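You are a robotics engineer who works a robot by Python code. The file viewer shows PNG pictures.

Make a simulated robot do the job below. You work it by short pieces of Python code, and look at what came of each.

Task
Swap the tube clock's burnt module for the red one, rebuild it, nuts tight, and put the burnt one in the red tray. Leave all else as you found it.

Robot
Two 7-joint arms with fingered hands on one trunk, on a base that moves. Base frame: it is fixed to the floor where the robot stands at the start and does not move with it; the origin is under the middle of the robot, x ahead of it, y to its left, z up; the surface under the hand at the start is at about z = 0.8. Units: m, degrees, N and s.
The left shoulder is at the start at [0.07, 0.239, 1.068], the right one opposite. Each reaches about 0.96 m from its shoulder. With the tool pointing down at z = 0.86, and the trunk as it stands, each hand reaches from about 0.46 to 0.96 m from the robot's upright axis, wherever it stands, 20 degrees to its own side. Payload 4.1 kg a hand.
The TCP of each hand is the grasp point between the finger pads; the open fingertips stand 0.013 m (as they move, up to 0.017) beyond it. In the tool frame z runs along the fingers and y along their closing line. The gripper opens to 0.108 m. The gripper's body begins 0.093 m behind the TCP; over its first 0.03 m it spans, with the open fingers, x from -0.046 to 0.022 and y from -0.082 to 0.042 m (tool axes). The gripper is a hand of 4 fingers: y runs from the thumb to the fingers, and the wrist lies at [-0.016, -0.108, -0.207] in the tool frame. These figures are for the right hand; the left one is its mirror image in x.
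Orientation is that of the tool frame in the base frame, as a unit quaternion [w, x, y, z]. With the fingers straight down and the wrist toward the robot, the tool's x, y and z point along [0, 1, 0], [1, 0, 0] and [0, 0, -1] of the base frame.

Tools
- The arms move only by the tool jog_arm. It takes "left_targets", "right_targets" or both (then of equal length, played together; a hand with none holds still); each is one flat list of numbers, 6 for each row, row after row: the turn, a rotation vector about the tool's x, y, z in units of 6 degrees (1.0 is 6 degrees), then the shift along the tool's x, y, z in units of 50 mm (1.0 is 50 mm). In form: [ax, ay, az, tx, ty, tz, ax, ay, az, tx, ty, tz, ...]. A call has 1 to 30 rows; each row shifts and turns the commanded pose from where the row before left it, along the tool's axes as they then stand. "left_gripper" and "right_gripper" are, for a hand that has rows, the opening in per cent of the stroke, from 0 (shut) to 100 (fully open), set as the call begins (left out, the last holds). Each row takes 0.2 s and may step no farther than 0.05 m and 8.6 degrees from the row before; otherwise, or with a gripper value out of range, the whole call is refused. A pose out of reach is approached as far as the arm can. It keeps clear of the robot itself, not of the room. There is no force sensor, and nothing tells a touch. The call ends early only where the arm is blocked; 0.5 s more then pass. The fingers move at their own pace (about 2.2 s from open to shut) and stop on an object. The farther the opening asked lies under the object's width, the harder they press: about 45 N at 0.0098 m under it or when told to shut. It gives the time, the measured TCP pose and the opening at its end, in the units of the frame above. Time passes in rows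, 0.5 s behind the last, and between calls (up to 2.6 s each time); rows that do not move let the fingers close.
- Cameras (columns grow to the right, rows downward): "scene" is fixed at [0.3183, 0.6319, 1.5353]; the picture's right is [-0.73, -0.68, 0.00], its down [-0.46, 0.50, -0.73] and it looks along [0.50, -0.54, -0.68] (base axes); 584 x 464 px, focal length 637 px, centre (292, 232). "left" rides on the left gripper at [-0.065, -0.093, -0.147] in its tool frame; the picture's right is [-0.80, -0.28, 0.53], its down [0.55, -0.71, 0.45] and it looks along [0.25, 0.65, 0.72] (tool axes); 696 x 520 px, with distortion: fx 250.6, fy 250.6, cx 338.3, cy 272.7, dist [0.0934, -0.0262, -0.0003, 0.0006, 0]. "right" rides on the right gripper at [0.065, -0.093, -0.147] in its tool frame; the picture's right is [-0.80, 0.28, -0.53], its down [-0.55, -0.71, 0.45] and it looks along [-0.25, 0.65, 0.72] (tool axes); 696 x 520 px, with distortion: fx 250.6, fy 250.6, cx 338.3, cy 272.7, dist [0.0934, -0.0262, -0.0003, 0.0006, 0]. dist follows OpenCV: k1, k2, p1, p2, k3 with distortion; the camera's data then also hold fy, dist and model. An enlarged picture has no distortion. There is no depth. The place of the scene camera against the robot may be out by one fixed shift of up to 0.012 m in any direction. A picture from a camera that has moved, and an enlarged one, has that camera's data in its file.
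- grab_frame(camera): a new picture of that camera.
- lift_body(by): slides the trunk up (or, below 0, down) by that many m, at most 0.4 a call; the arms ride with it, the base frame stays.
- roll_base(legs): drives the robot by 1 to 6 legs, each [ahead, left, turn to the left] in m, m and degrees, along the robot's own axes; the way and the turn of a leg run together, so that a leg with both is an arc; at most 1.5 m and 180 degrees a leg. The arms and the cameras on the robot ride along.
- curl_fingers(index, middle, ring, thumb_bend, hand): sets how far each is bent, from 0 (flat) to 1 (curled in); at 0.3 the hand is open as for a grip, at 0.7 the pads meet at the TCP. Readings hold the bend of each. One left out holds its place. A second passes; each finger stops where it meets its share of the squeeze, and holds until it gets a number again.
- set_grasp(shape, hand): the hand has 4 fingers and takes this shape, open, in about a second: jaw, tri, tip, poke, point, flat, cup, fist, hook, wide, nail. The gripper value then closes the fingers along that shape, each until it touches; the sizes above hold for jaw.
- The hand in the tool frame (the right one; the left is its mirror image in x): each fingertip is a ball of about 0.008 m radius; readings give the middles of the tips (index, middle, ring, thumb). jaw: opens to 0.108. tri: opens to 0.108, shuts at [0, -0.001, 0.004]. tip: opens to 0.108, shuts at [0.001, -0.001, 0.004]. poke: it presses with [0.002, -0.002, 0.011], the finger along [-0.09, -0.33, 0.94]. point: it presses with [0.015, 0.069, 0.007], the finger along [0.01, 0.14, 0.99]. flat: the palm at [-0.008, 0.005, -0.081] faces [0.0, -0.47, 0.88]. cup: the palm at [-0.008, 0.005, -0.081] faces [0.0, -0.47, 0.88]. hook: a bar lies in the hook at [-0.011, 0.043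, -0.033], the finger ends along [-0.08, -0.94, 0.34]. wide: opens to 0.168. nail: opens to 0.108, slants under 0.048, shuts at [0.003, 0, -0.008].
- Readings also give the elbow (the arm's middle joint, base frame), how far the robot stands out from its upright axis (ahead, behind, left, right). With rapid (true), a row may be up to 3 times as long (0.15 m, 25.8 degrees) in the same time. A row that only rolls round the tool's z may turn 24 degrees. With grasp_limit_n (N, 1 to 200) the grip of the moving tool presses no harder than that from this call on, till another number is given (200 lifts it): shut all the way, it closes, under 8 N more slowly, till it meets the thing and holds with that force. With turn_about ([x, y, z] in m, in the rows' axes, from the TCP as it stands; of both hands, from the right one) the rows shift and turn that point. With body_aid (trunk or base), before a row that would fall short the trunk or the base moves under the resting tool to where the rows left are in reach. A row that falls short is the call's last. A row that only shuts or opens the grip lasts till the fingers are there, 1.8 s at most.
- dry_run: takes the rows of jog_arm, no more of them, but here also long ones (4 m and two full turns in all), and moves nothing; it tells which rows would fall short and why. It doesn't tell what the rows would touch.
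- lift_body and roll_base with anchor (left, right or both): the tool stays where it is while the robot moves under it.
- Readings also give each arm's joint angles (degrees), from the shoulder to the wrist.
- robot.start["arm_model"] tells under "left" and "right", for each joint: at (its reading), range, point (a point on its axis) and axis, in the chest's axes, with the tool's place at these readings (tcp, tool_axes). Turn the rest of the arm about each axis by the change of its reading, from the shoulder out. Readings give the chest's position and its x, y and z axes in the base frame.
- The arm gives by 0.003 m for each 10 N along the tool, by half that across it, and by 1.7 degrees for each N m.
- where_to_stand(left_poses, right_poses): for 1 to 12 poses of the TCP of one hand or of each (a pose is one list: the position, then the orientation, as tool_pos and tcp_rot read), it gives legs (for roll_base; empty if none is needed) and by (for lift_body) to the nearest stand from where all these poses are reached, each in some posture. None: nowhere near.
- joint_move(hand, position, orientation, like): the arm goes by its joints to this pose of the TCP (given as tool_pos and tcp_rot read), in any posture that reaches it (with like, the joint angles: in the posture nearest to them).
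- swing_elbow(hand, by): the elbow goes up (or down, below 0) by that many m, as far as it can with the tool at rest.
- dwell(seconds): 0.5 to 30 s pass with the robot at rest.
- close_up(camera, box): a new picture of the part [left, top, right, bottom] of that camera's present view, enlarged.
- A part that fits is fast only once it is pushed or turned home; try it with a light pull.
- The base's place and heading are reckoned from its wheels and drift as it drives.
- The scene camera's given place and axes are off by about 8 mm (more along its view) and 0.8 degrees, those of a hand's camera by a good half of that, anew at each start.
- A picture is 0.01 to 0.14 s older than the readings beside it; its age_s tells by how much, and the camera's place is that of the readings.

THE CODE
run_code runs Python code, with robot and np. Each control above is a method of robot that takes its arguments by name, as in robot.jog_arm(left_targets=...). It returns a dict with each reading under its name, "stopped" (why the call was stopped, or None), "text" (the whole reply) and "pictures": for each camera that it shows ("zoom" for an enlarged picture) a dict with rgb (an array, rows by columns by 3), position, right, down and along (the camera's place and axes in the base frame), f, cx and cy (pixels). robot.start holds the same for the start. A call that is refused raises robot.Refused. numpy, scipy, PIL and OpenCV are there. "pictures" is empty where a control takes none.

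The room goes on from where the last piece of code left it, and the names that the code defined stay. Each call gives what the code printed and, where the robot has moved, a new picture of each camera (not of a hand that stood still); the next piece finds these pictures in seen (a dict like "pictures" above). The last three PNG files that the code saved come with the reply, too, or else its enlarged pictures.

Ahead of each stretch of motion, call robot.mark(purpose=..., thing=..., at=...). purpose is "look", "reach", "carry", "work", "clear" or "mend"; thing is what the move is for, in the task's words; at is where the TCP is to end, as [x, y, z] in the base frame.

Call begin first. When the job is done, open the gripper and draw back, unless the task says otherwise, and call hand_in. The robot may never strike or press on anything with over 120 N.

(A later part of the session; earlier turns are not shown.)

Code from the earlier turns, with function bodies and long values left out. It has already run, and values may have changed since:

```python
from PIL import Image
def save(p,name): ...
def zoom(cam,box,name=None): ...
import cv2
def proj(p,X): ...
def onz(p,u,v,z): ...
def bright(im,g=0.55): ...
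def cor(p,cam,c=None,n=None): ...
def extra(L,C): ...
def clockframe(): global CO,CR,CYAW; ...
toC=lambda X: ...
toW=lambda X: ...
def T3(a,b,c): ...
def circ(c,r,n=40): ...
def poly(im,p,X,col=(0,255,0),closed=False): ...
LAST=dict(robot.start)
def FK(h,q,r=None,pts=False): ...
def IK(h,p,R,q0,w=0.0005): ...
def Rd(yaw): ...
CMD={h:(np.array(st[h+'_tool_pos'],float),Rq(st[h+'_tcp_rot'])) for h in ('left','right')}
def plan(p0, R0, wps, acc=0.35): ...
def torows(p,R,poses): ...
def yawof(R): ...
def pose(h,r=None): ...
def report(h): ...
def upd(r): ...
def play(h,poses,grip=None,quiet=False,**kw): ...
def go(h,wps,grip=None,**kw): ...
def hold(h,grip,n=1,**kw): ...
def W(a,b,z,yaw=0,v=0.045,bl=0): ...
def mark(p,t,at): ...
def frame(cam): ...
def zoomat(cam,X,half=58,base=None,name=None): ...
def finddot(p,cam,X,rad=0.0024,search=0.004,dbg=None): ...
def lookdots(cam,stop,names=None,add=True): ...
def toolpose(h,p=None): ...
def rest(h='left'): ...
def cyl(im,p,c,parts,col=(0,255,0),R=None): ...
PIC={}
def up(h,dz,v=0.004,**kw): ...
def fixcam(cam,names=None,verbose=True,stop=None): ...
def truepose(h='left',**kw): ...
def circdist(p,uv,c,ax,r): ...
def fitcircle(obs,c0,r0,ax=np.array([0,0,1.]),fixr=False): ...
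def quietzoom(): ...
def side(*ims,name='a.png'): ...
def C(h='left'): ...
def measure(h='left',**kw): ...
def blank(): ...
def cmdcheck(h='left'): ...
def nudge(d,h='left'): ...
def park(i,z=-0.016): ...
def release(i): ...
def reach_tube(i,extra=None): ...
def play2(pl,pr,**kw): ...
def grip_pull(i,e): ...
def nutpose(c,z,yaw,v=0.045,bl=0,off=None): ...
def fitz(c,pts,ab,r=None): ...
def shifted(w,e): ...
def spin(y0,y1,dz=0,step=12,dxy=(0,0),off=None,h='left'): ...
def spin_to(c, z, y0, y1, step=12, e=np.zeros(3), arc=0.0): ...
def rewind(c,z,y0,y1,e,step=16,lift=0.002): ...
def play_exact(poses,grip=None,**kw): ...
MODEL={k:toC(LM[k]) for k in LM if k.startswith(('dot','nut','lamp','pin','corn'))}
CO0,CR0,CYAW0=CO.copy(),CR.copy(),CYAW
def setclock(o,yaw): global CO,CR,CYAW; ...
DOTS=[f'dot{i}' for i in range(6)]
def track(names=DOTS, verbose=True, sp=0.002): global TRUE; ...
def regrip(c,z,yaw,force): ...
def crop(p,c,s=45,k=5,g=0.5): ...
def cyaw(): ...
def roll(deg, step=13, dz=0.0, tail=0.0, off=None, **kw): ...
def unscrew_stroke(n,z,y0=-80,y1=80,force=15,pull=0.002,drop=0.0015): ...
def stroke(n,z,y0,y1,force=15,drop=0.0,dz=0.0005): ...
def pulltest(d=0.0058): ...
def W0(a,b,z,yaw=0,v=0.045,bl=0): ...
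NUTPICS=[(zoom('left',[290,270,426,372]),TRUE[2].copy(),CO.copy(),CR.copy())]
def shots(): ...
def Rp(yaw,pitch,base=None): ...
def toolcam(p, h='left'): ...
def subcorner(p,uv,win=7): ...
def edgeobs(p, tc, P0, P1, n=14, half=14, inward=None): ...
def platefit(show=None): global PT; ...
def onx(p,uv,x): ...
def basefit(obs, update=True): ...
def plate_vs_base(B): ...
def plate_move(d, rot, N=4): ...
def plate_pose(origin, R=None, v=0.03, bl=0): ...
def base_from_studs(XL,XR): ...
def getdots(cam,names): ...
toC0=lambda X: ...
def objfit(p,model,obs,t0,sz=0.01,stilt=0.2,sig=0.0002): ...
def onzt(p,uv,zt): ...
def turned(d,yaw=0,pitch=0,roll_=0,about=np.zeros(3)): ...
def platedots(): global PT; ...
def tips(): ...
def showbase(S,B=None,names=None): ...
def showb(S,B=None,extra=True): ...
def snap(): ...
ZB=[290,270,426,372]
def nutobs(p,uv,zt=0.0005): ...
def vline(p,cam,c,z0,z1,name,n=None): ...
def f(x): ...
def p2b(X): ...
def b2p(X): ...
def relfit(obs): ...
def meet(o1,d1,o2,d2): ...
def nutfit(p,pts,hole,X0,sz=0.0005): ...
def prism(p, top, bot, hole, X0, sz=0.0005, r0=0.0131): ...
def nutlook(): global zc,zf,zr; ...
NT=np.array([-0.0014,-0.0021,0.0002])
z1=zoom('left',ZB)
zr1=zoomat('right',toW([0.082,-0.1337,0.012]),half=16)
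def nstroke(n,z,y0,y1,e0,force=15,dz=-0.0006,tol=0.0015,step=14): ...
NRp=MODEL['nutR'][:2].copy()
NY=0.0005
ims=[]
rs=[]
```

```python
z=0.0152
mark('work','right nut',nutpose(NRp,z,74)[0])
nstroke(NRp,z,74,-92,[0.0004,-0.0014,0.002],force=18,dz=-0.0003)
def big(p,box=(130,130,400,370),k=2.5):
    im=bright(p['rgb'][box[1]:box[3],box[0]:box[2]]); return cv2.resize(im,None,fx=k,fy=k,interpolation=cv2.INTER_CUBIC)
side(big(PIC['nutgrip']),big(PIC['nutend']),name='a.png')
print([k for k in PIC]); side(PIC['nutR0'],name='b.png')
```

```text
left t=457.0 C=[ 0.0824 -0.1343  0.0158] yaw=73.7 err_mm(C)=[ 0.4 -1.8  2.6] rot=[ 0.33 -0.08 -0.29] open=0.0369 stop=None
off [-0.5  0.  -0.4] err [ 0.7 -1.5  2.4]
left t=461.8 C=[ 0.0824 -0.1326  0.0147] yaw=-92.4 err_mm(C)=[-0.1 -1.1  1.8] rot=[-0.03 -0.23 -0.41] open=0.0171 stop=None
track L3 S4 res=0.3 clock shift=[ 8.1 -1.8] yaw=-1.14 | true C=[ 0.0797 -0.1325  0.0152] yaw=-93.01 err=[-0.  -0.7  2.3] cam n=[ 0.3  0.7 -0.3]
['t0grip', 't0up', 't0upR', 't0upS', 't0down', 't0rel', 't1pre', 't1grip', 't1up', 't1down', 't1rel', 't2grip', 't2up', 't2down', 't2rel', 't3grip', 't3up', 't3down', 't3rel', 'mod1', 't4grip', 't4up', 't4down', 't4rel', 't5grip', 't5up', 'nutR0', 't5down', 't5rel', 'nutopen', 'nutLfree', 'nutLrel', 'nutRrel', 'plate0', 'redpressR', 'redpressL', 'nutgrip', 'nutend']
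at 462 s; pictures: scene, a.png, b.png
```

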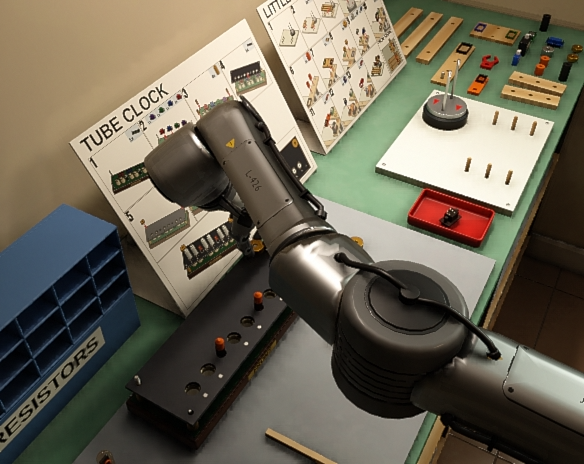

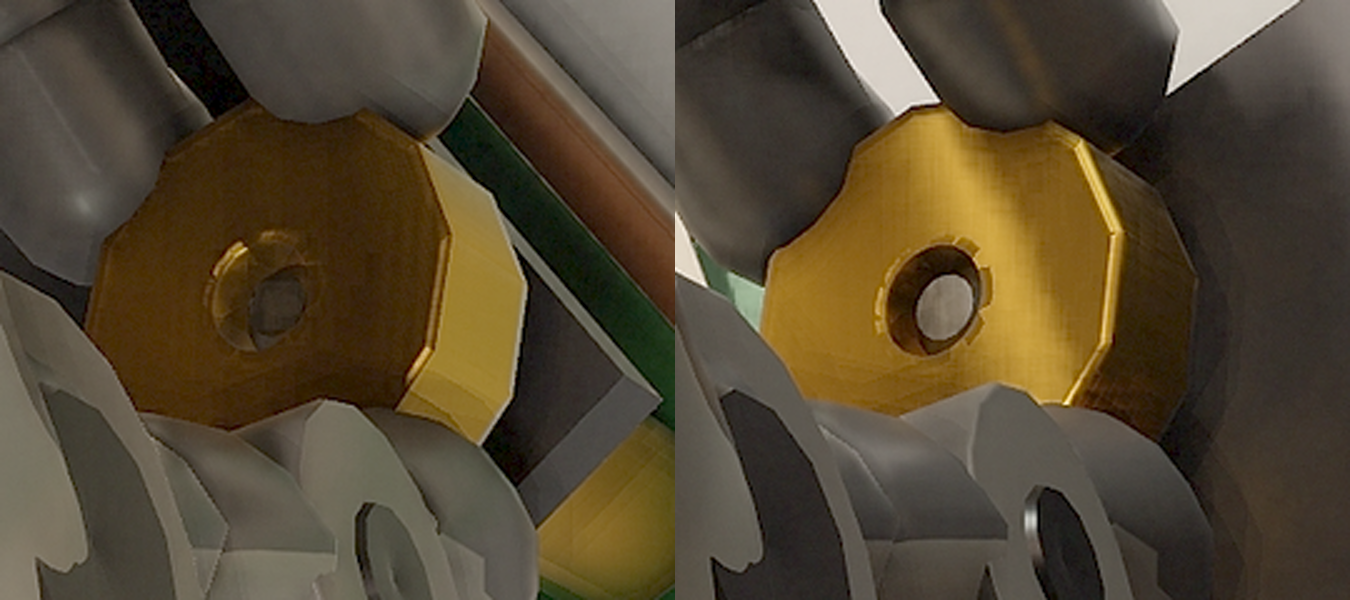

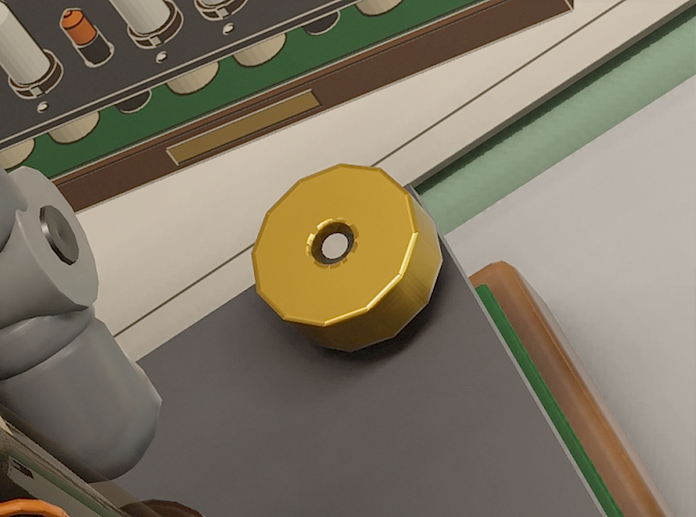

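```python
z=0.0150
mark('work','right nut',nutpose(NRp,z,74)[0])
nstroke(NRp,z,74,-10,[0.0008,-0.0014,0.002],force=22,dz=-0.0002)
side(big(PIC['nutgrip']),big(PIC['nutend']),name='a.png')
```

```text
left t=466.4 C=[ 0.0816 -0.133   0.0149] yaw=73.6 err_mm(C)=[-0.1 -0.5  1.9] rot=[ 0.05 -0.25 -0.39] open=0.0376 stop=None
off [-1.4 -0.2 -0.7] err [ 2.1 -1.3  2.7]
left t=469.9 C=[ 0.0801 -0.1338  0.0139] yaw=-10.3 err_mm(C)=[-1.4 -1.9  1.1] rot=[-0.13 -0.22 -0.36] open=0.0154 stop=None
track L2 S6 res=0.4 clock shift=[ 8.1 -1.8] yaw=-1.19 | true C=[ 0.0809 -0.1338  0.0157] yaw=-10.36 err=[-0.5 -1.9  2.9] cam n=[0.3 0.9 0. ]
at 470 s; pictures: scene, left, a.png
```

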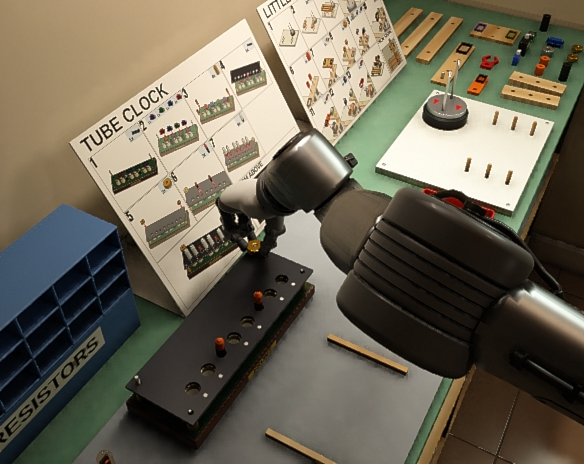

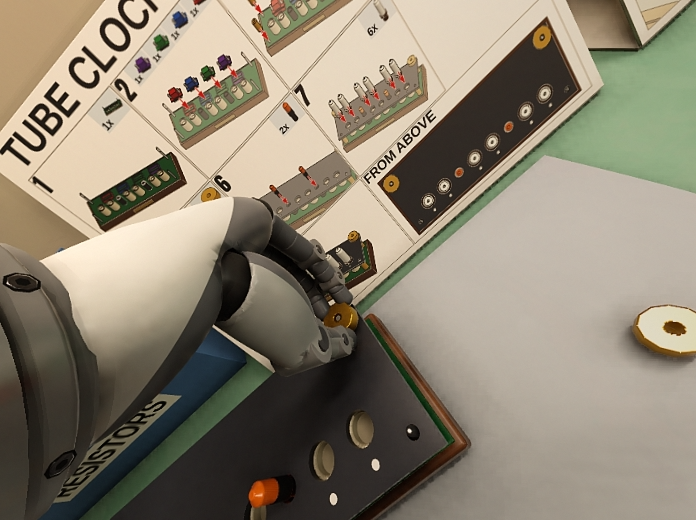

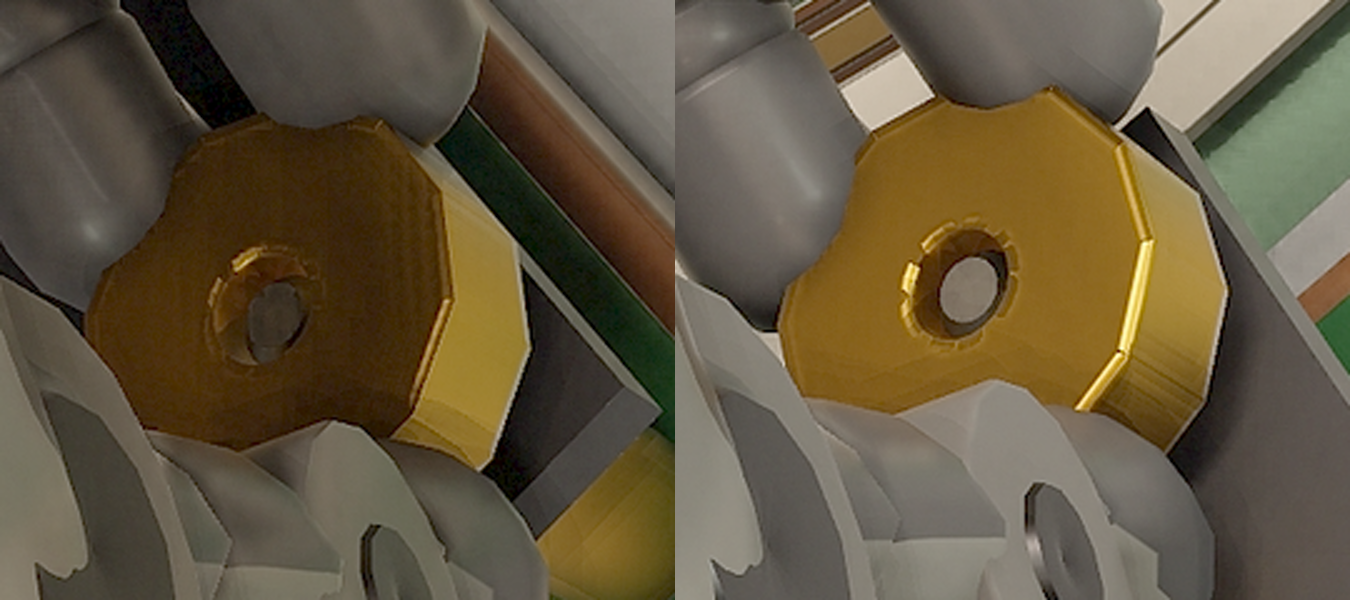

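```python
def phase(p,hole,verts,k=2.5,off=(130,130),yaw=None):
    # angle (clock frame, mod 30) of the nut's corners
    f=lambda uv:onzt(p,(uv[0]/k+off[0],uv[1]/k+off[1]),0.001)
    h=f(hole); out=[]
    for v in verts:
        d=f(v)-h; a=-np.degrees(np.arctan2(d[1],d[0])); out.append(round(((a+yaw)%30),1))
    return out
print('grip',phase(PIC['nutgrip'],(265,305),[(450,300),(441,195)],yaw=73.7))
print('end ',phase(PIC['nutend'],(286,284),[(473,240),(452,352),(447,148)],yaw=-10.3))
pe=PIC['nutend']
mark('work','right nut',CMD['left'][0])
roll(-18,step=6,off=[0,NY,0]); track(names=DOTS)
pf=zoom('left',ZB); side(big(pe),big(pf),name='a.png')
```

```text
grip [np.float64(13.8), np.float64(13.5)]
end  [np.float64(0.2), np.float64(0.1), np.float64(28.9)]
left t=471.0 C=[ 0.0806 -0.1339  0.0137] yaw=-28.6 err_mm(C)=[-0.9 -2.2  0.9] rot=[ 0.25 -0.26 -0.64] open=0.0154 stop=None
track L2 S6 res=0.3 clock shift=[ 8.1 -1.8] yaw=-1.18 | true C=[ 0.0814 -0.1335  0.0152] yaw=-28.60 err=[-0.1 -1.7  2.4] cam n=[-0.8  0.9 -0.2]
at 471 s; pictures: scene, left, a.png
```

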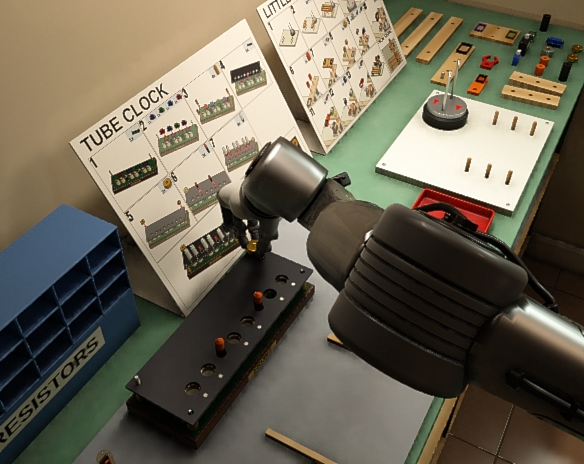

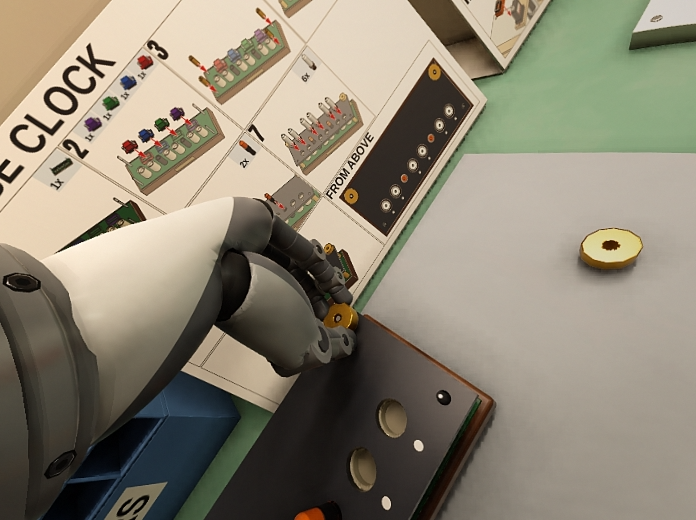

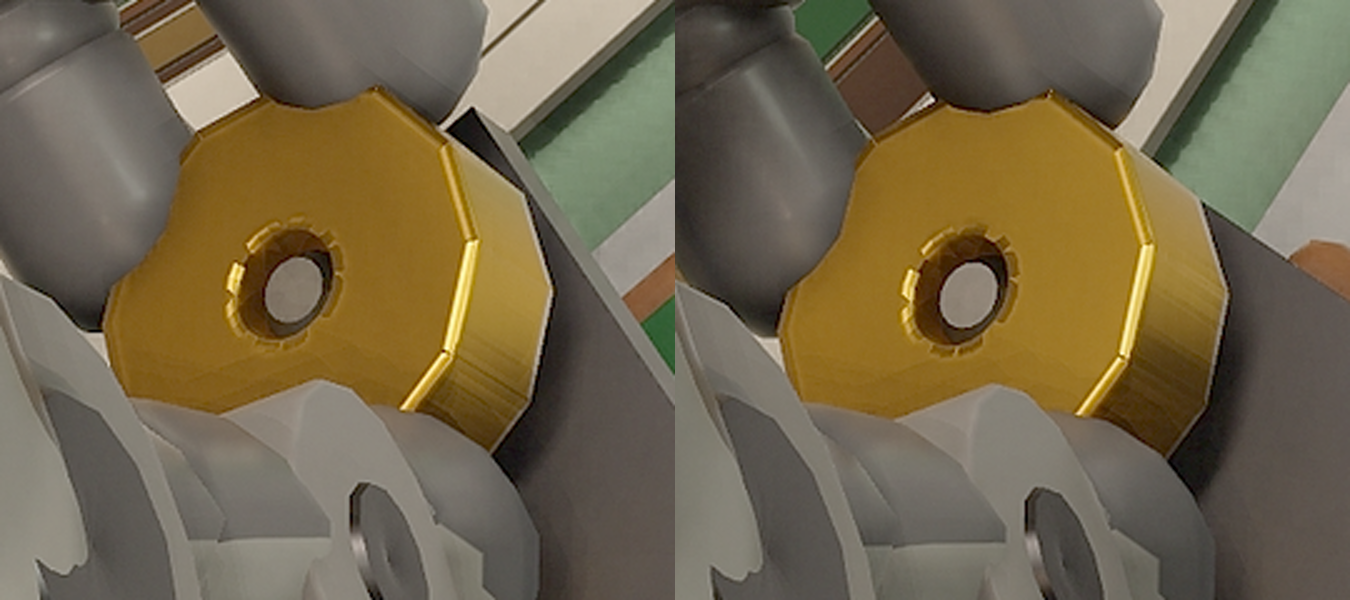

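```python
from scipy.ndimage import map_coordinates, gaussian_filter
def nutphase(p,c0=None,show=None):
    # fits the 12-cornered top edge; returns centre (tool) and corner angle in the hand (deg, anticlockwise from above, mod 30)
    tc=toolcam(p); g=np.asarray(p['rgb']).astype(float); g=g[...,0]+g[...,1]-g[...,2]
    g=np.log(gaussian_filter(g,0.8).clip(5)+20); best=None
    c0=np.array([-0.0005,0.0,0.001]) if c0 is None else c0
    th=np.radians(np.r_[np.arange(128,262,2.0),np.arange(-35,25,2.0)])
    def score(cx,cy,ph):
        a=(th+np.radians(ph))%np.radians(30)-np.radians(15); r=0.0127*np.cos(np.radians(15))/np.cos(a); out=0
        P=lambda rr:proj(tc,np.c_[cx+rr*np.cos(th),cy+rr*np.sin(th),np.full(len(th),c0[2])])
        u=P(r-0.00025); v=P(r+0.00025)
        return np.sqrt(np.abs(map_coordinates(g,u.T[::-1],order=1)-map_coordinates(g,v.T[::-1],order=1))).mean()
    cand=[(score(cx,cy,ph),cx,cy,ph) for cx in c0[0]+np.arange(-0.002,0.0021,0.0004) for cy in c0[1]+np.arange(-0.0024,0.0025,0.0004) for ph in np.arange(0,30,6.0)]
    cand.sort(reverse=True); from scipy.optimize import minimize
    res=[minimize(lambda x:-score(x[0]*1e-3,x[1]*1e-3,x[2]*10),[c[1]*1e3,c[2]*1e3,c[3]/10],method='Nelder-Mead',options={'initial_simplex':np.array([c[1]*1e3,c[2]*1e3,c[3]/10])+np.vstack([np.zeros(3),np.eye(3)*0.25]),'xatol':0.01,'fatol':1e-4}) for c in cand[:6]]
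    s=min(res,key=lambda s:s.fun); cx,cy,ph=s.x[0]*1e-3,s.x[1]*1e-3,(s.x[2]*10)%30
    im=bright(p['rgb']).copy()
    for k in range(12):
        a=np.radians(30*k-ph); uv=proj(tc,np.array([cx+0.0127*np.cos(a),cy+0.0127*np.sin(a),c0[2]])); cv2.circle(im,(int(round(uv[0])),int(round(uv[1]))),1,(0,0,255),-1)
    return np.array([cx,cy]),ph,im[130:370,130:400]
ims=[]
for p in (PIC['nutgrip'],pe,pf):
    c,ph,im=nutphase(p); print((c*1e3).round(1),round(ph,1)); ims.append(cv2.resize(im,None,fx=1.7,fy=1.7))
side(*ims)
```

```text
[ 1.5 -0.2] 0.3
[0.2 1.1] 11.3
[ 0.2 -0.3] 11.0
at 471 s; pictures: a.png
```

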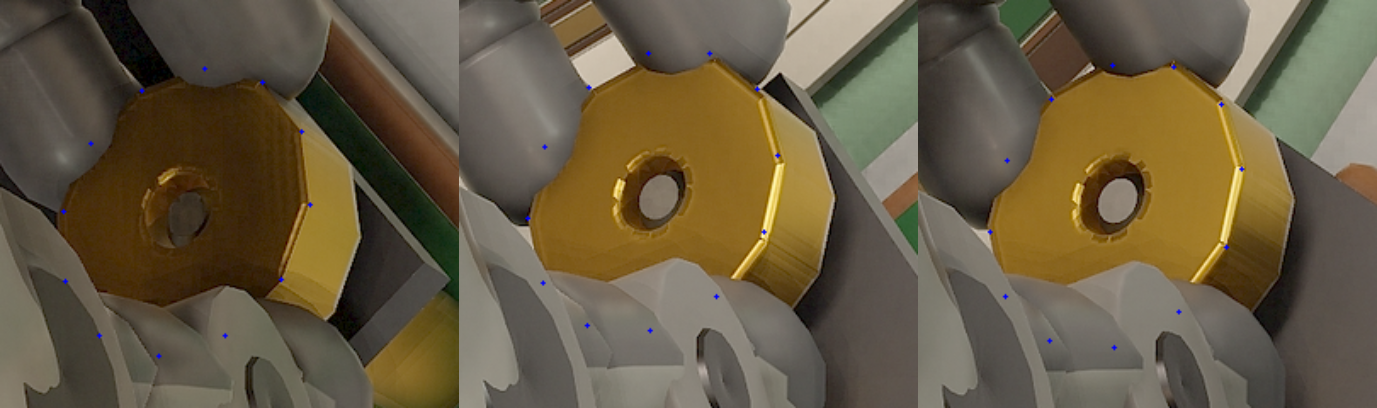

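```python
def tighten(nmax,step=21,**kw):
    p=zoom('left',ZB); c,ph0,im=nutphase(p); ims=[im]; y0=CYAW
    for i in range(nmax):
        roll(-step,step=12,off=[0,NY,0],**kw); track(names=DOTS)
        p=zoom('left',ZB); c,ph,im=nutphase(p); ims.append(im); lag=(ph-ph0+4)%30-4; ph0=ph
        print('lag',round(lag,1),'clock turned',round(np.degrees(CYAW-y0),2),'centre',(c*1e3).round(1))
        if lag>5 or abs(np.degrees(CYAW-y0))>0.6: break
    side(*[cv2.resize(i,None,fx=1.3,fy=1.3) for i in ims]); PIC['nutend']=p
mark('work','right nut',CMD['left'][0])
tighten(3)
```

```text
left t=472.1 C=[ 0.0806 -0.1337  0.0147] yaw=-49.3 err_mm(C)=[-1.  -2.1  1.9] rot=[-0.03 -0.36 -0.36] open=0.0155 stop=None
track L2 S5 res=0.4 clock shift=[ 8.1 -1.8] yaw=-1.16 | true C=[ 0.0815 -0.1334  0.015 ] yaw=-49.35 err=[-0.1 -1.7  2.2] cam n=[-1.1  0.9  0. ]
lag 2.1 clock turned 0.01 centre [-0.2  0.1]
left t=473.2 C=[ 0.0805 -0.1339  0.0146] yaw=-70.4 err_mm(C)=[-1.2 -2.3  1.8] rot=[-0.34 -0.02 -0.43] open=0.0156 stop=None
track L2 S4 res=0.5 clock shift=[ 8.1 -1.8] yaw=-1.19 | true C=[ 0.0813 -0.1334  0.0141] yaw=-70.42 err=[-0.5 -1.9  1.3] cam n=[0.3 0.6 0.5]
lag -0.3 clock turned -0.02 centre [0.  0.2]
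left t=474.3 C=[ 0.0817 -0.1338  0.0141] yaw=-91.4 err_mm(C)=[-0.3 -2.3  1.3] rot=[-0.34  0.04 -0.48] open=0.0159 stop=None
track L3 S4 res=0.3 clock shift=[ 8.1 -1.7] yaw=-1.22 | true C=[ 0.0817 -0.1337  0.0143] yaw=-91.48 err=[-0.4 -2.3  1.5] cam n=[1.2 1.2 0.3]
lag 1.0 clock turned -0.04 centre [-0.3 -0.2]
at 474 s; pictures: scene, left, a.png
```

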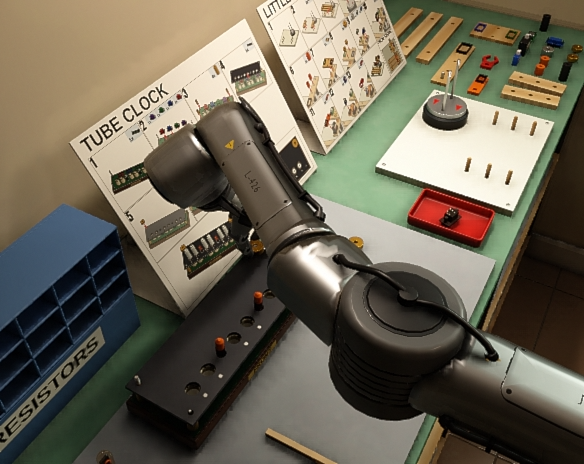

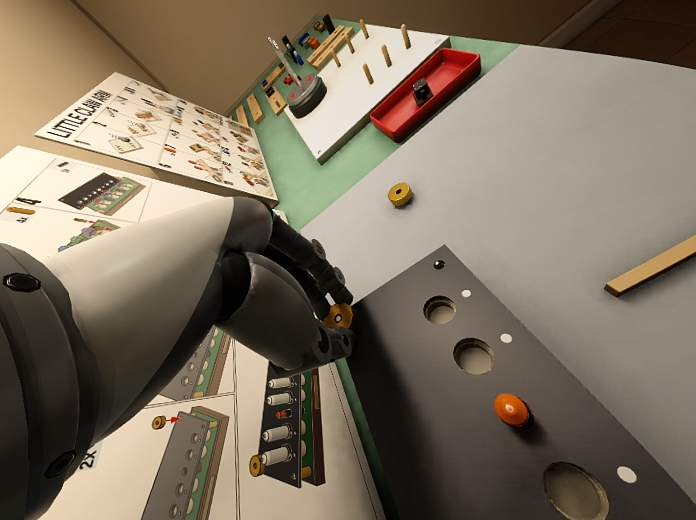

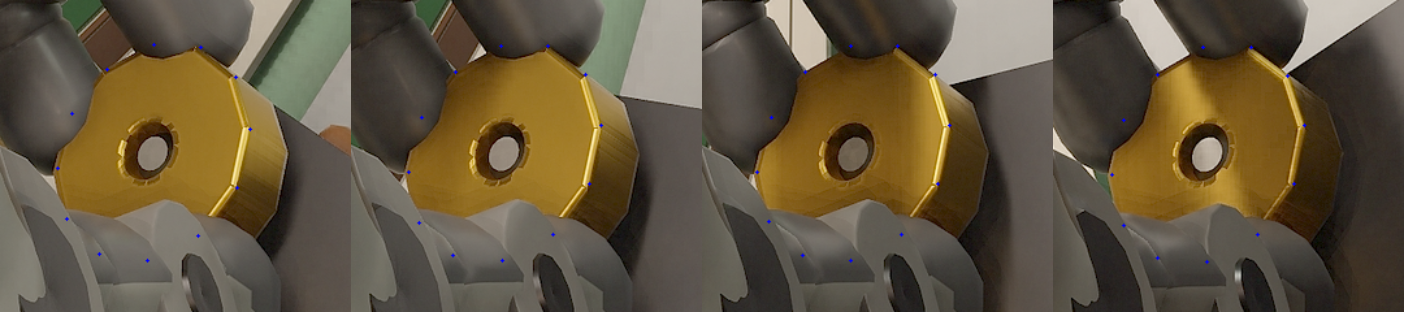

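```python
def regrip(n,z,y0,e0,force,tol=0.0015):
    hold('left',33,quiet=True)
    play_exact(rewind(n,z,cyaw(),y0,e0))
    e=track(names=DOTS,verbose=False); d=(nutpose(n,z,y0)[0]-CMD['left'][0])@CR-e
    PIC['nutopen']=zoom('left',ZB)
    print('off',(d*1e3).round(1),'err',(e*1e3).round(1))
    if np.abs(d[:2]).max()>tol or abs(d[2])>0.002: play('left',[nudge(d)],grip=28,grasp_limit_n=force,quiet=True)
    hold('left',0,grasp_limit_n=force,quiet=True)
mark('work','right nut',nutpose(NRp,0.0148,13)[0])
regrip(NRp,0.0148,13,[0.0,-0.0017,0.002],22)
print('open phase',nutphase(PIC['nutopen'])[:2])
tighten(5)
```

```text
left t=478.7 C=[ 0.0816 -0.1355  0.0135] yaw=12.4 err_mm(C)=[-0.3 -3.4  0.7] rot=[ 0.16 -0.32 -0.56] open=0.0373 stop=None
off [-0.5  1.5  0.7] err [ 0.5 -3.1  1.3]
open phase (array([0.0024, 0.0005]), np.float64(27.445630182874922))
left t=481.9 C=[ 0.0826 -0.133   0.0133] yaw=-8.4 err_mm(C)=[ 0.8 -1.1  0.5] rot=[ 0.13 -0.19 -0.42] open=0.0161 stop=None
track L2 S6 res=0.5 clock shift=[ 8.1 -1.6] yaw=-1.20 | true C=[ 0.0821 -0.1341  0.0155] yaw=-8.49 err=[ 0.3 -2.1  2.7] cam n=[ 0.7 -0.1 -0.6]
lag 6.4 clock turned 0.0 centre [ 0.4 -0.3]
at 482 s; pictures: scene, left, a.png
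```

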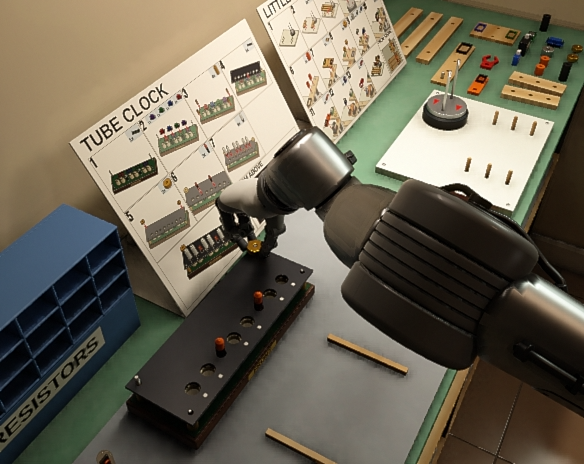

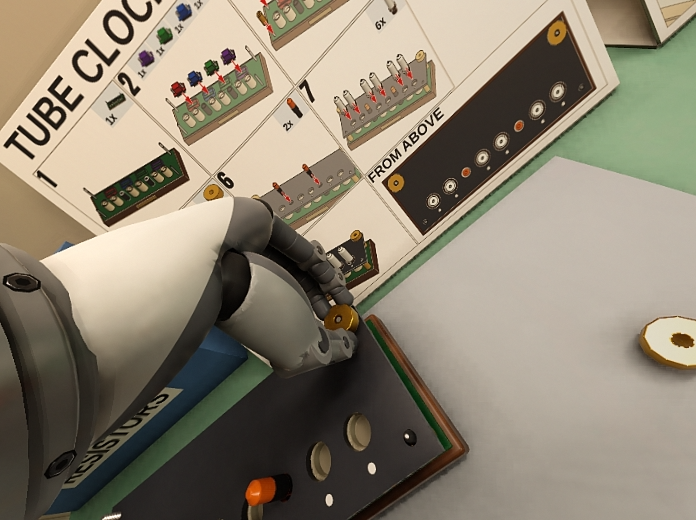

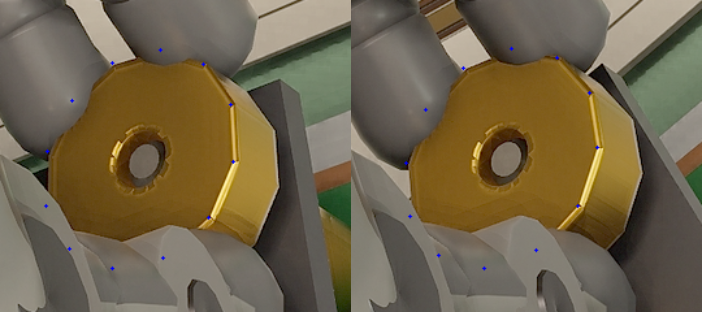

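```python
mark('work','right nut',CMD['left'][0])
tighten(4)
```

```text
left t=483.3 C=[ 0.0825 -0.1328  0.0134] yaw=-29.3 err_mm(C)=[ 0.7 -0.9  0.6] rot=[ 0.14 -0.31 -0.3 ] open=0.0155 stop=None
track L2 S6 res=0.4 clock shift=[ 8.2 -1.6] yaw=-1.20 | true C=[ 0.0827 -0.1331  0.015 ] yaw=-29.41 err=[ 0.9 -1.2  2.2] cam n=[-1.3 -0.2 -0.3]
lag 8.6 clock turned 0.0 centre [-1.  -1.3]
at 483 s; pictures: scene, left, a.png
```

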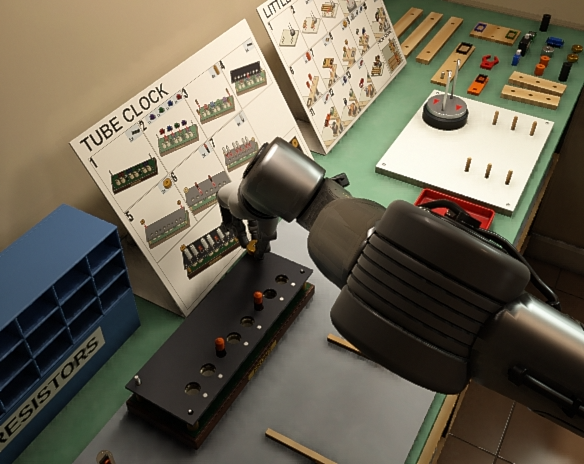

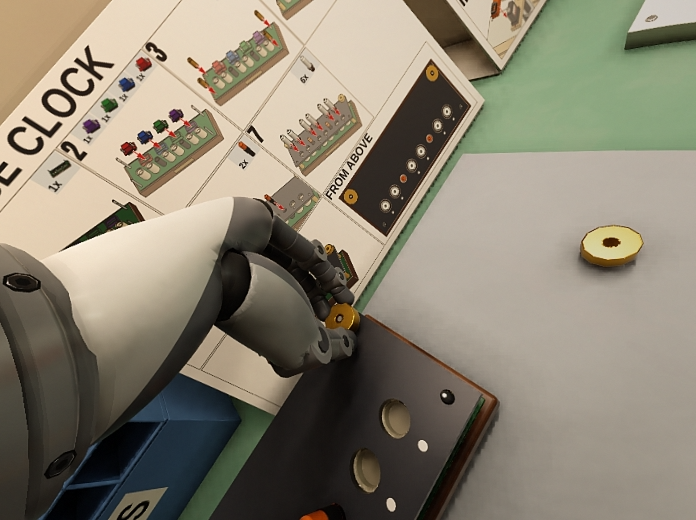

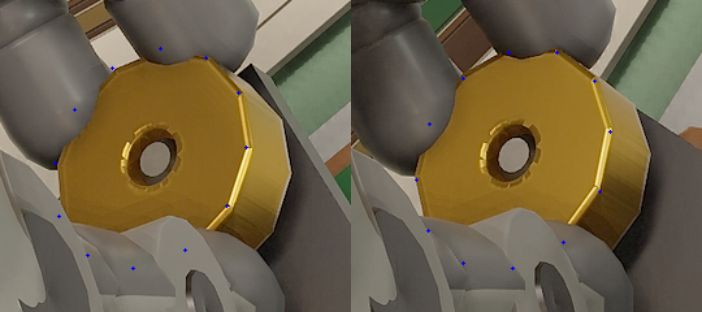

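```python
mark('work','right nut',CMD['left'][0])
tighten(1)
print([l for l in LAST['text'].split('\n') if l.startswith('left_finger')])
```

```text
left t=484.4 C=[ 0.0822 -0.1329  0.0135] yaw=-50.0 err_mm(C)=[ 0.3 -1.2  0.7] rot=[ 0.05 -0.22 -0.  ] open=0.015 stop=None
track L2 S5 res=0.3 clock shift=[ 8.2 -1.5] yaw=-1.25 | true C=[ 0.0823 -0.1331  0.0151] yaw=-50.09 err=[ 0.3 -1.4  2.3] cam n=[-0.6  0.7 -0.3]
lag 4.4 clock turned -0.05 centre [-1.3 -0.5]
['left_fingertips: [[-0.0081, 0.0156, 0.0047], [0.0097, 0.0122, 0.0045], [0.0273, -0.0051, -0.0707], [0.0003, -0.0174, 0.0023]]']
at 484 s; pictures: scene, left, a.png
```

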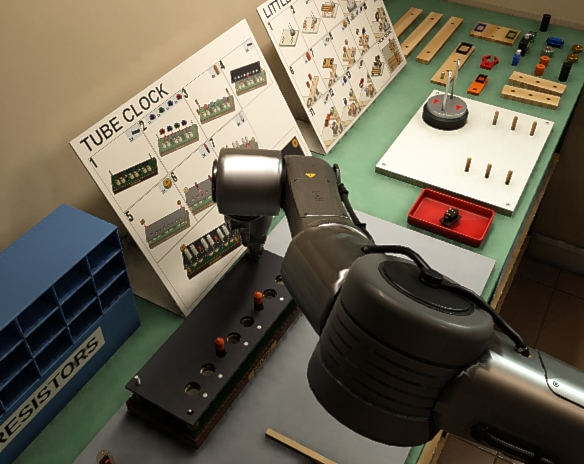

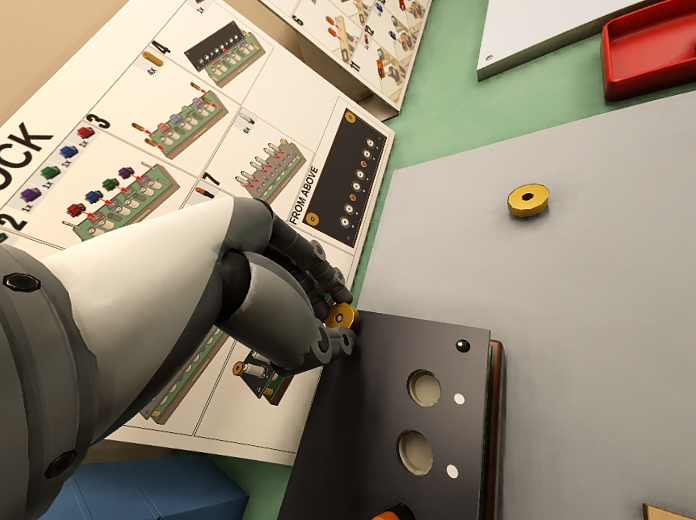

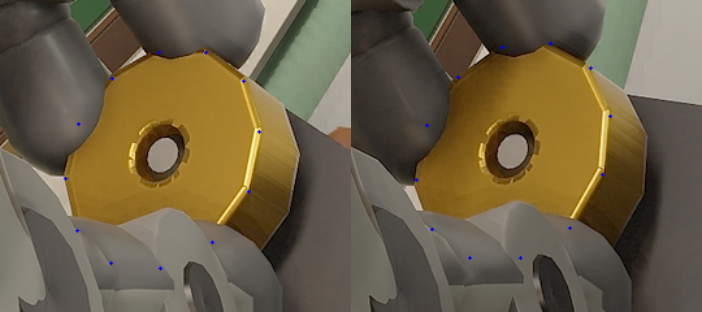

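```python
mark('work','right nut',CMD['left'][0])
tighten(2)
print([l for l in LAST['text'].split('\n') if l.startswith('left_finger')])
```

```text
left t=485.7 C=[ 0.0826 -0.1326  0.0133] yaw=-71.0 err_mm(C)=[ 0.4 -1.   0.5] rot=[-0.22 -0.24 -0.08] open=0.015 stop=None
track L2 S4 res=0.6 clock shift=[ 8.2 -1.5] yaw=-1.36 | true C=[ 0.0826 -0.1324  0.0151] yaw=-70.96 err=[ 0.1 -0.9  2.3] cam n=[ 0.3  1.8 -0.8]
lag 11.5 clock turned -0.11 centre [-1.7  0.6]
['left_fingertips: [[-0.0115, 0.015, 0.0043], [0.0101, 0.0121, 0.0031], [0.0273, -0.0051, -0.0707], [0.0003, -0.0174, 0.0023]]']
at 486 s; pictures: scene, left, a.png
```

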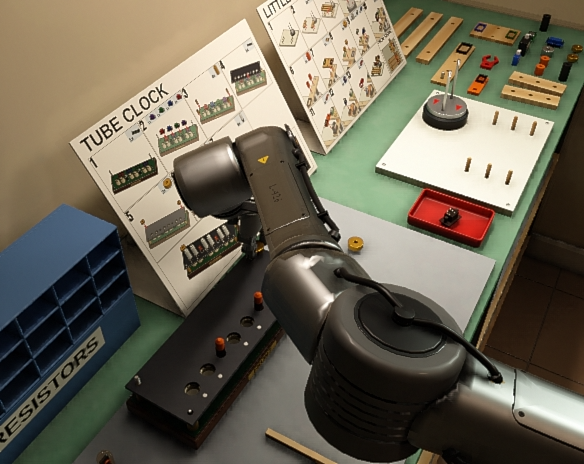

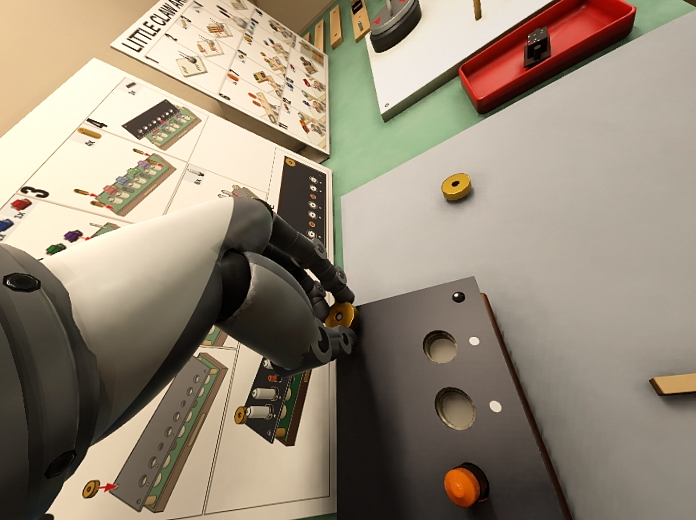

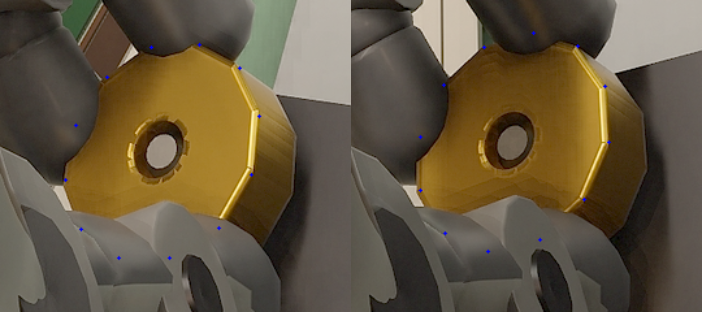

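```python
mark('work','right nut',CMD['left'][0])
tighten(1)
print([l for l in LAST['text'].split('\n') if l.startswith('left_finger')])
def holecrop(p,uv,h=40,k=8):
    u,v=int(uv[0]),int(uv[1]); return cv2.resize(bright(p['rgb'])[v-h:v+h,u-h:u+h],None,fx=k,fy=k,interpolation=cv2.INTER_CUBIC)
side(holecrop(PIC['nutR0'],(332,243)),holecrop(PIC['nutend'],(252,240)),name='b.png')
for p,uv in ((PIC['nutR0'],(332,243)),(PIC['nutend'],(252,240))):
    X=onz(cor(p,'left'),*uv,CO[2]+0.0135); print(proj(cor(p,'left'),X-[0,0,0.001])-uv, np.linalg.norm(X-p['position']))
```

```text
left t=487.5 C=[ 0.0833 -0.133   0.0134] yaw=-91.6 err_mm(C)=[ 0.7 -1.5  0.6] rot=[-0.13 -0.1   0.26] open=0.0151 stop=None
track L3 S4 res=0.3 clock shift=[ 8.6 -1.1] yaw=-1.70 | true C=[ 0.0834 -0.1328  0.0146] yaw=-91.37 err=[ 0.4 -1.4  1.8] cam n=[ 0.8  2.2 -0.4]
lag 6.6 clock turned -0.33 centre [-2.2  0.8]
['left_fingertips: [[-0.0109, 0.0162, 0.0048], [0.01, 0.0109, 0.0042], [0.0273, -0.0051, -0.0707], [0.0003, -0.0174, 0.0023]]']
[2.9884 3.0583] 0.2735873065981897
[3.6192 2.2207] 0.18701100697444042
at 488 s; pictures: scene, left, a.png, b.png
```

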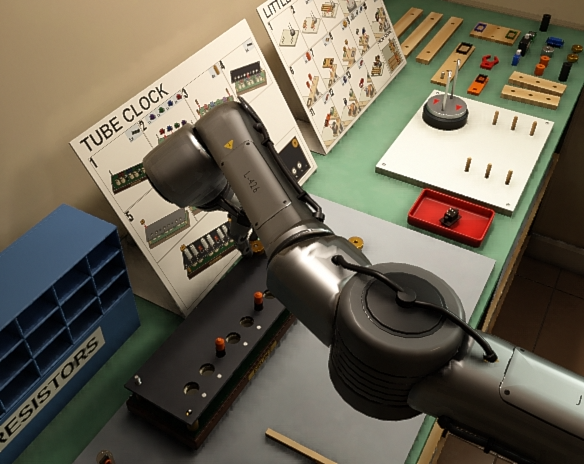

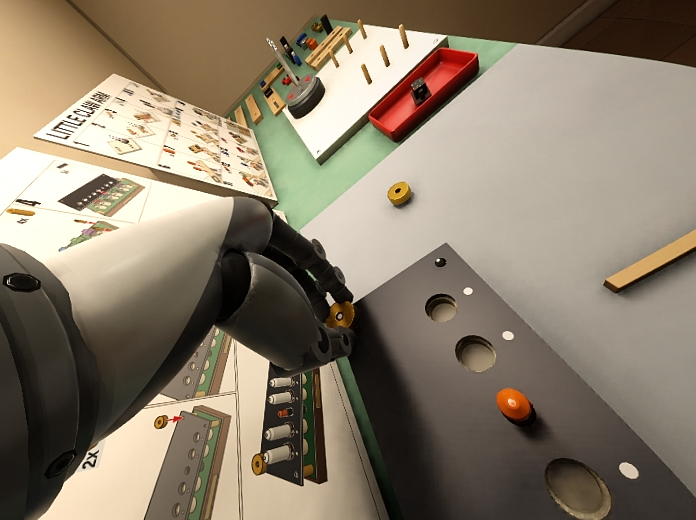

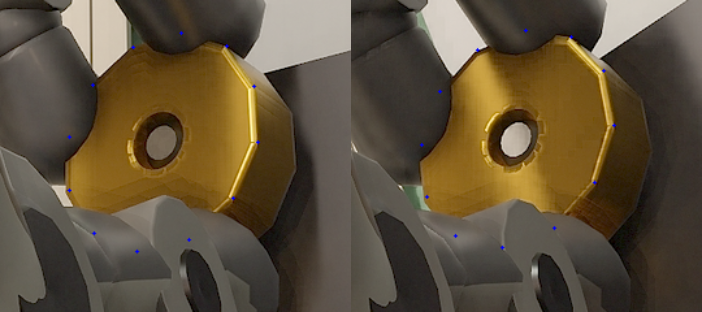

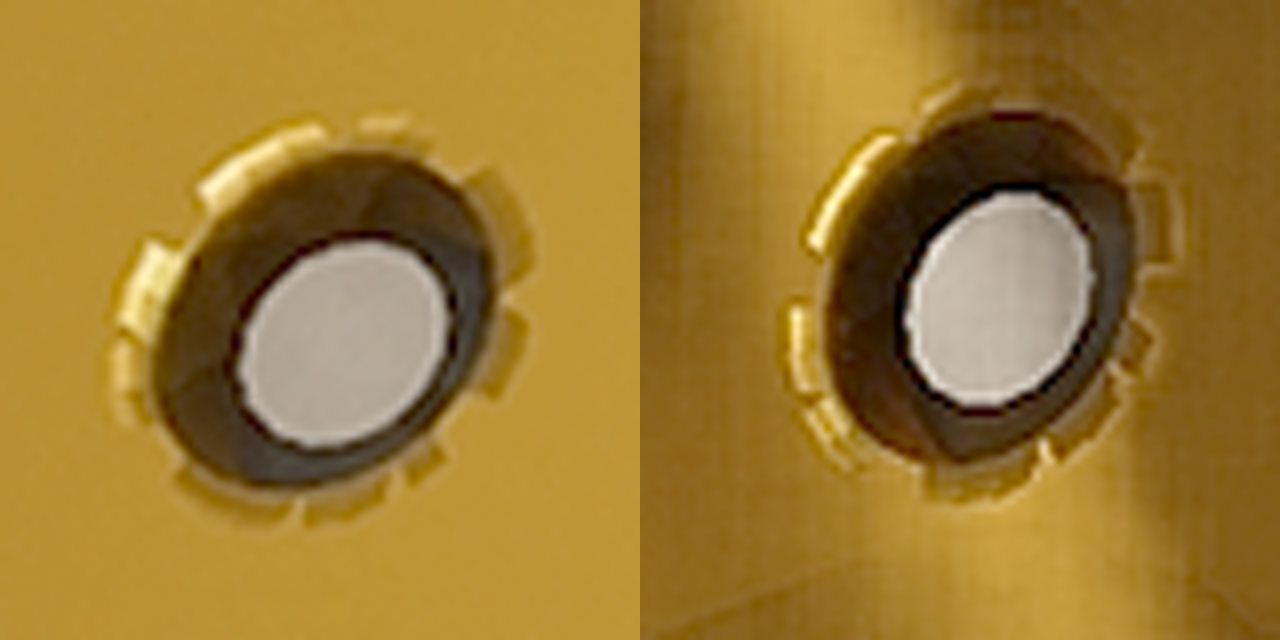

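```python
def ang(p,c,q,yaw):
    cc=cor(p,'left'); A=onz(cc,*c,CO[2]+0.0135); B_=onz(cc,*q,CO[2]+0.0135); d=B_-A; return (np.degrees(np.arctan2(d[1],d[0]))-yaw)%360
a0=ang(PIC['nutR0'],(332.5,242.9),(345.1,261.1),np.degrees(CYAW0)); a1=ang(PIC['nutend'],(254.6,236),(273.9,242.5),np.degrees(CYAW))
print(a0,a1,'clockwise past original',(a0-a1)%360)
print(len(NUTPICS))
ims=[holecrop(p[0],(243,238),h=50,k=3) for p in NUTPICS]
while len(ims)%5: ims.append(np.zeros_like(ims[0]))
Image.fromarray(np.vstack([np.hstack(ims[i:i+5]) for i in range(0,len(ims),5)])).save('a.png')
```

```text
185.51807362236804 131.6019826292139 clockwise past original 53.91609099315414
9
at 488 s; pictures: a.png
```

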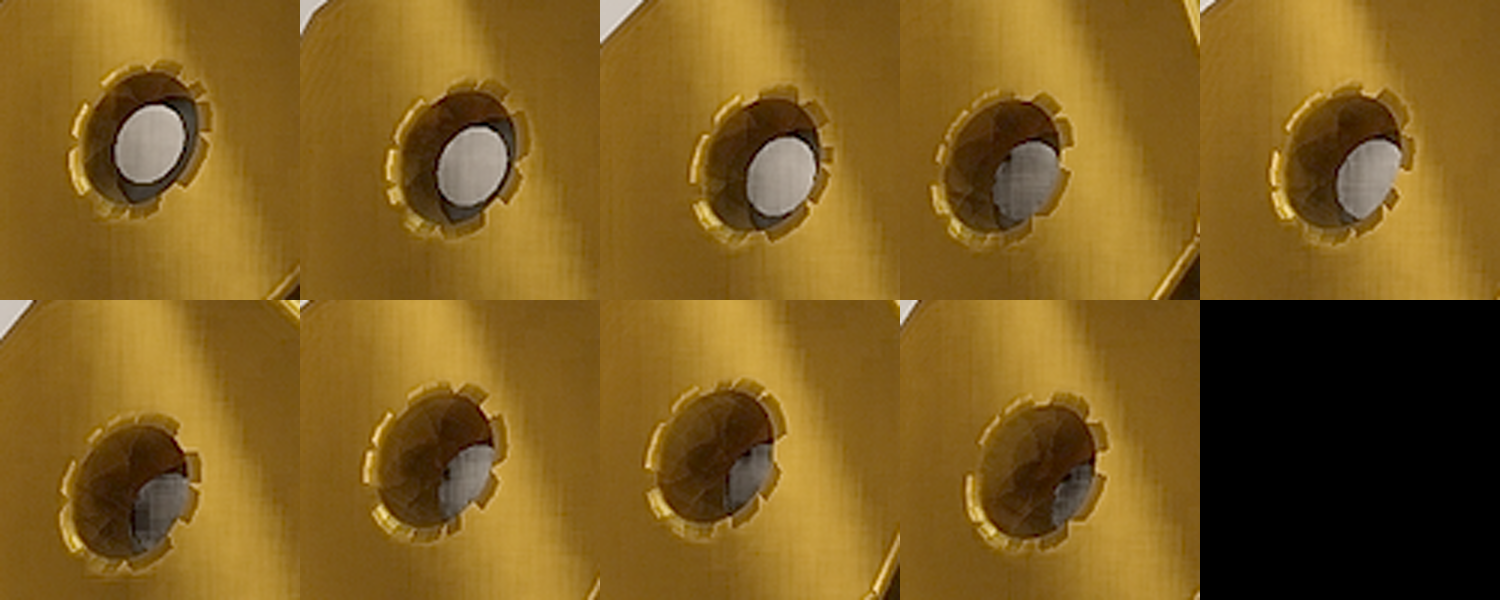

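```python
mark('clear','right nut',CMD['left'][0])
hold('left',38)
pz=zoom('left',ZB); c,ph,im=nutphase(pz); print(c,ph)
pz2=zoom('left',[326,305,354,326])
side(holecrop(pz,(250,240)),name='b.png'); save(pz2,'a.png')
zr=zoomat('right',toW([0.082,-0.1337,0.006]),half=16,name='c.png')
```

```text
left t=489.0 C=[ 0.0827 -0.1324  0.0148] yaw=-91.7 err_mm(C)=[-0.2 -1.   2. ] rot=[-0.23  0.03 -0.21] open=0.0431 stop=None
[-0.0005  0.0016] 6.573515089506512
at 489 s; pictures: scene, left, b.png, a.png, c.png
```

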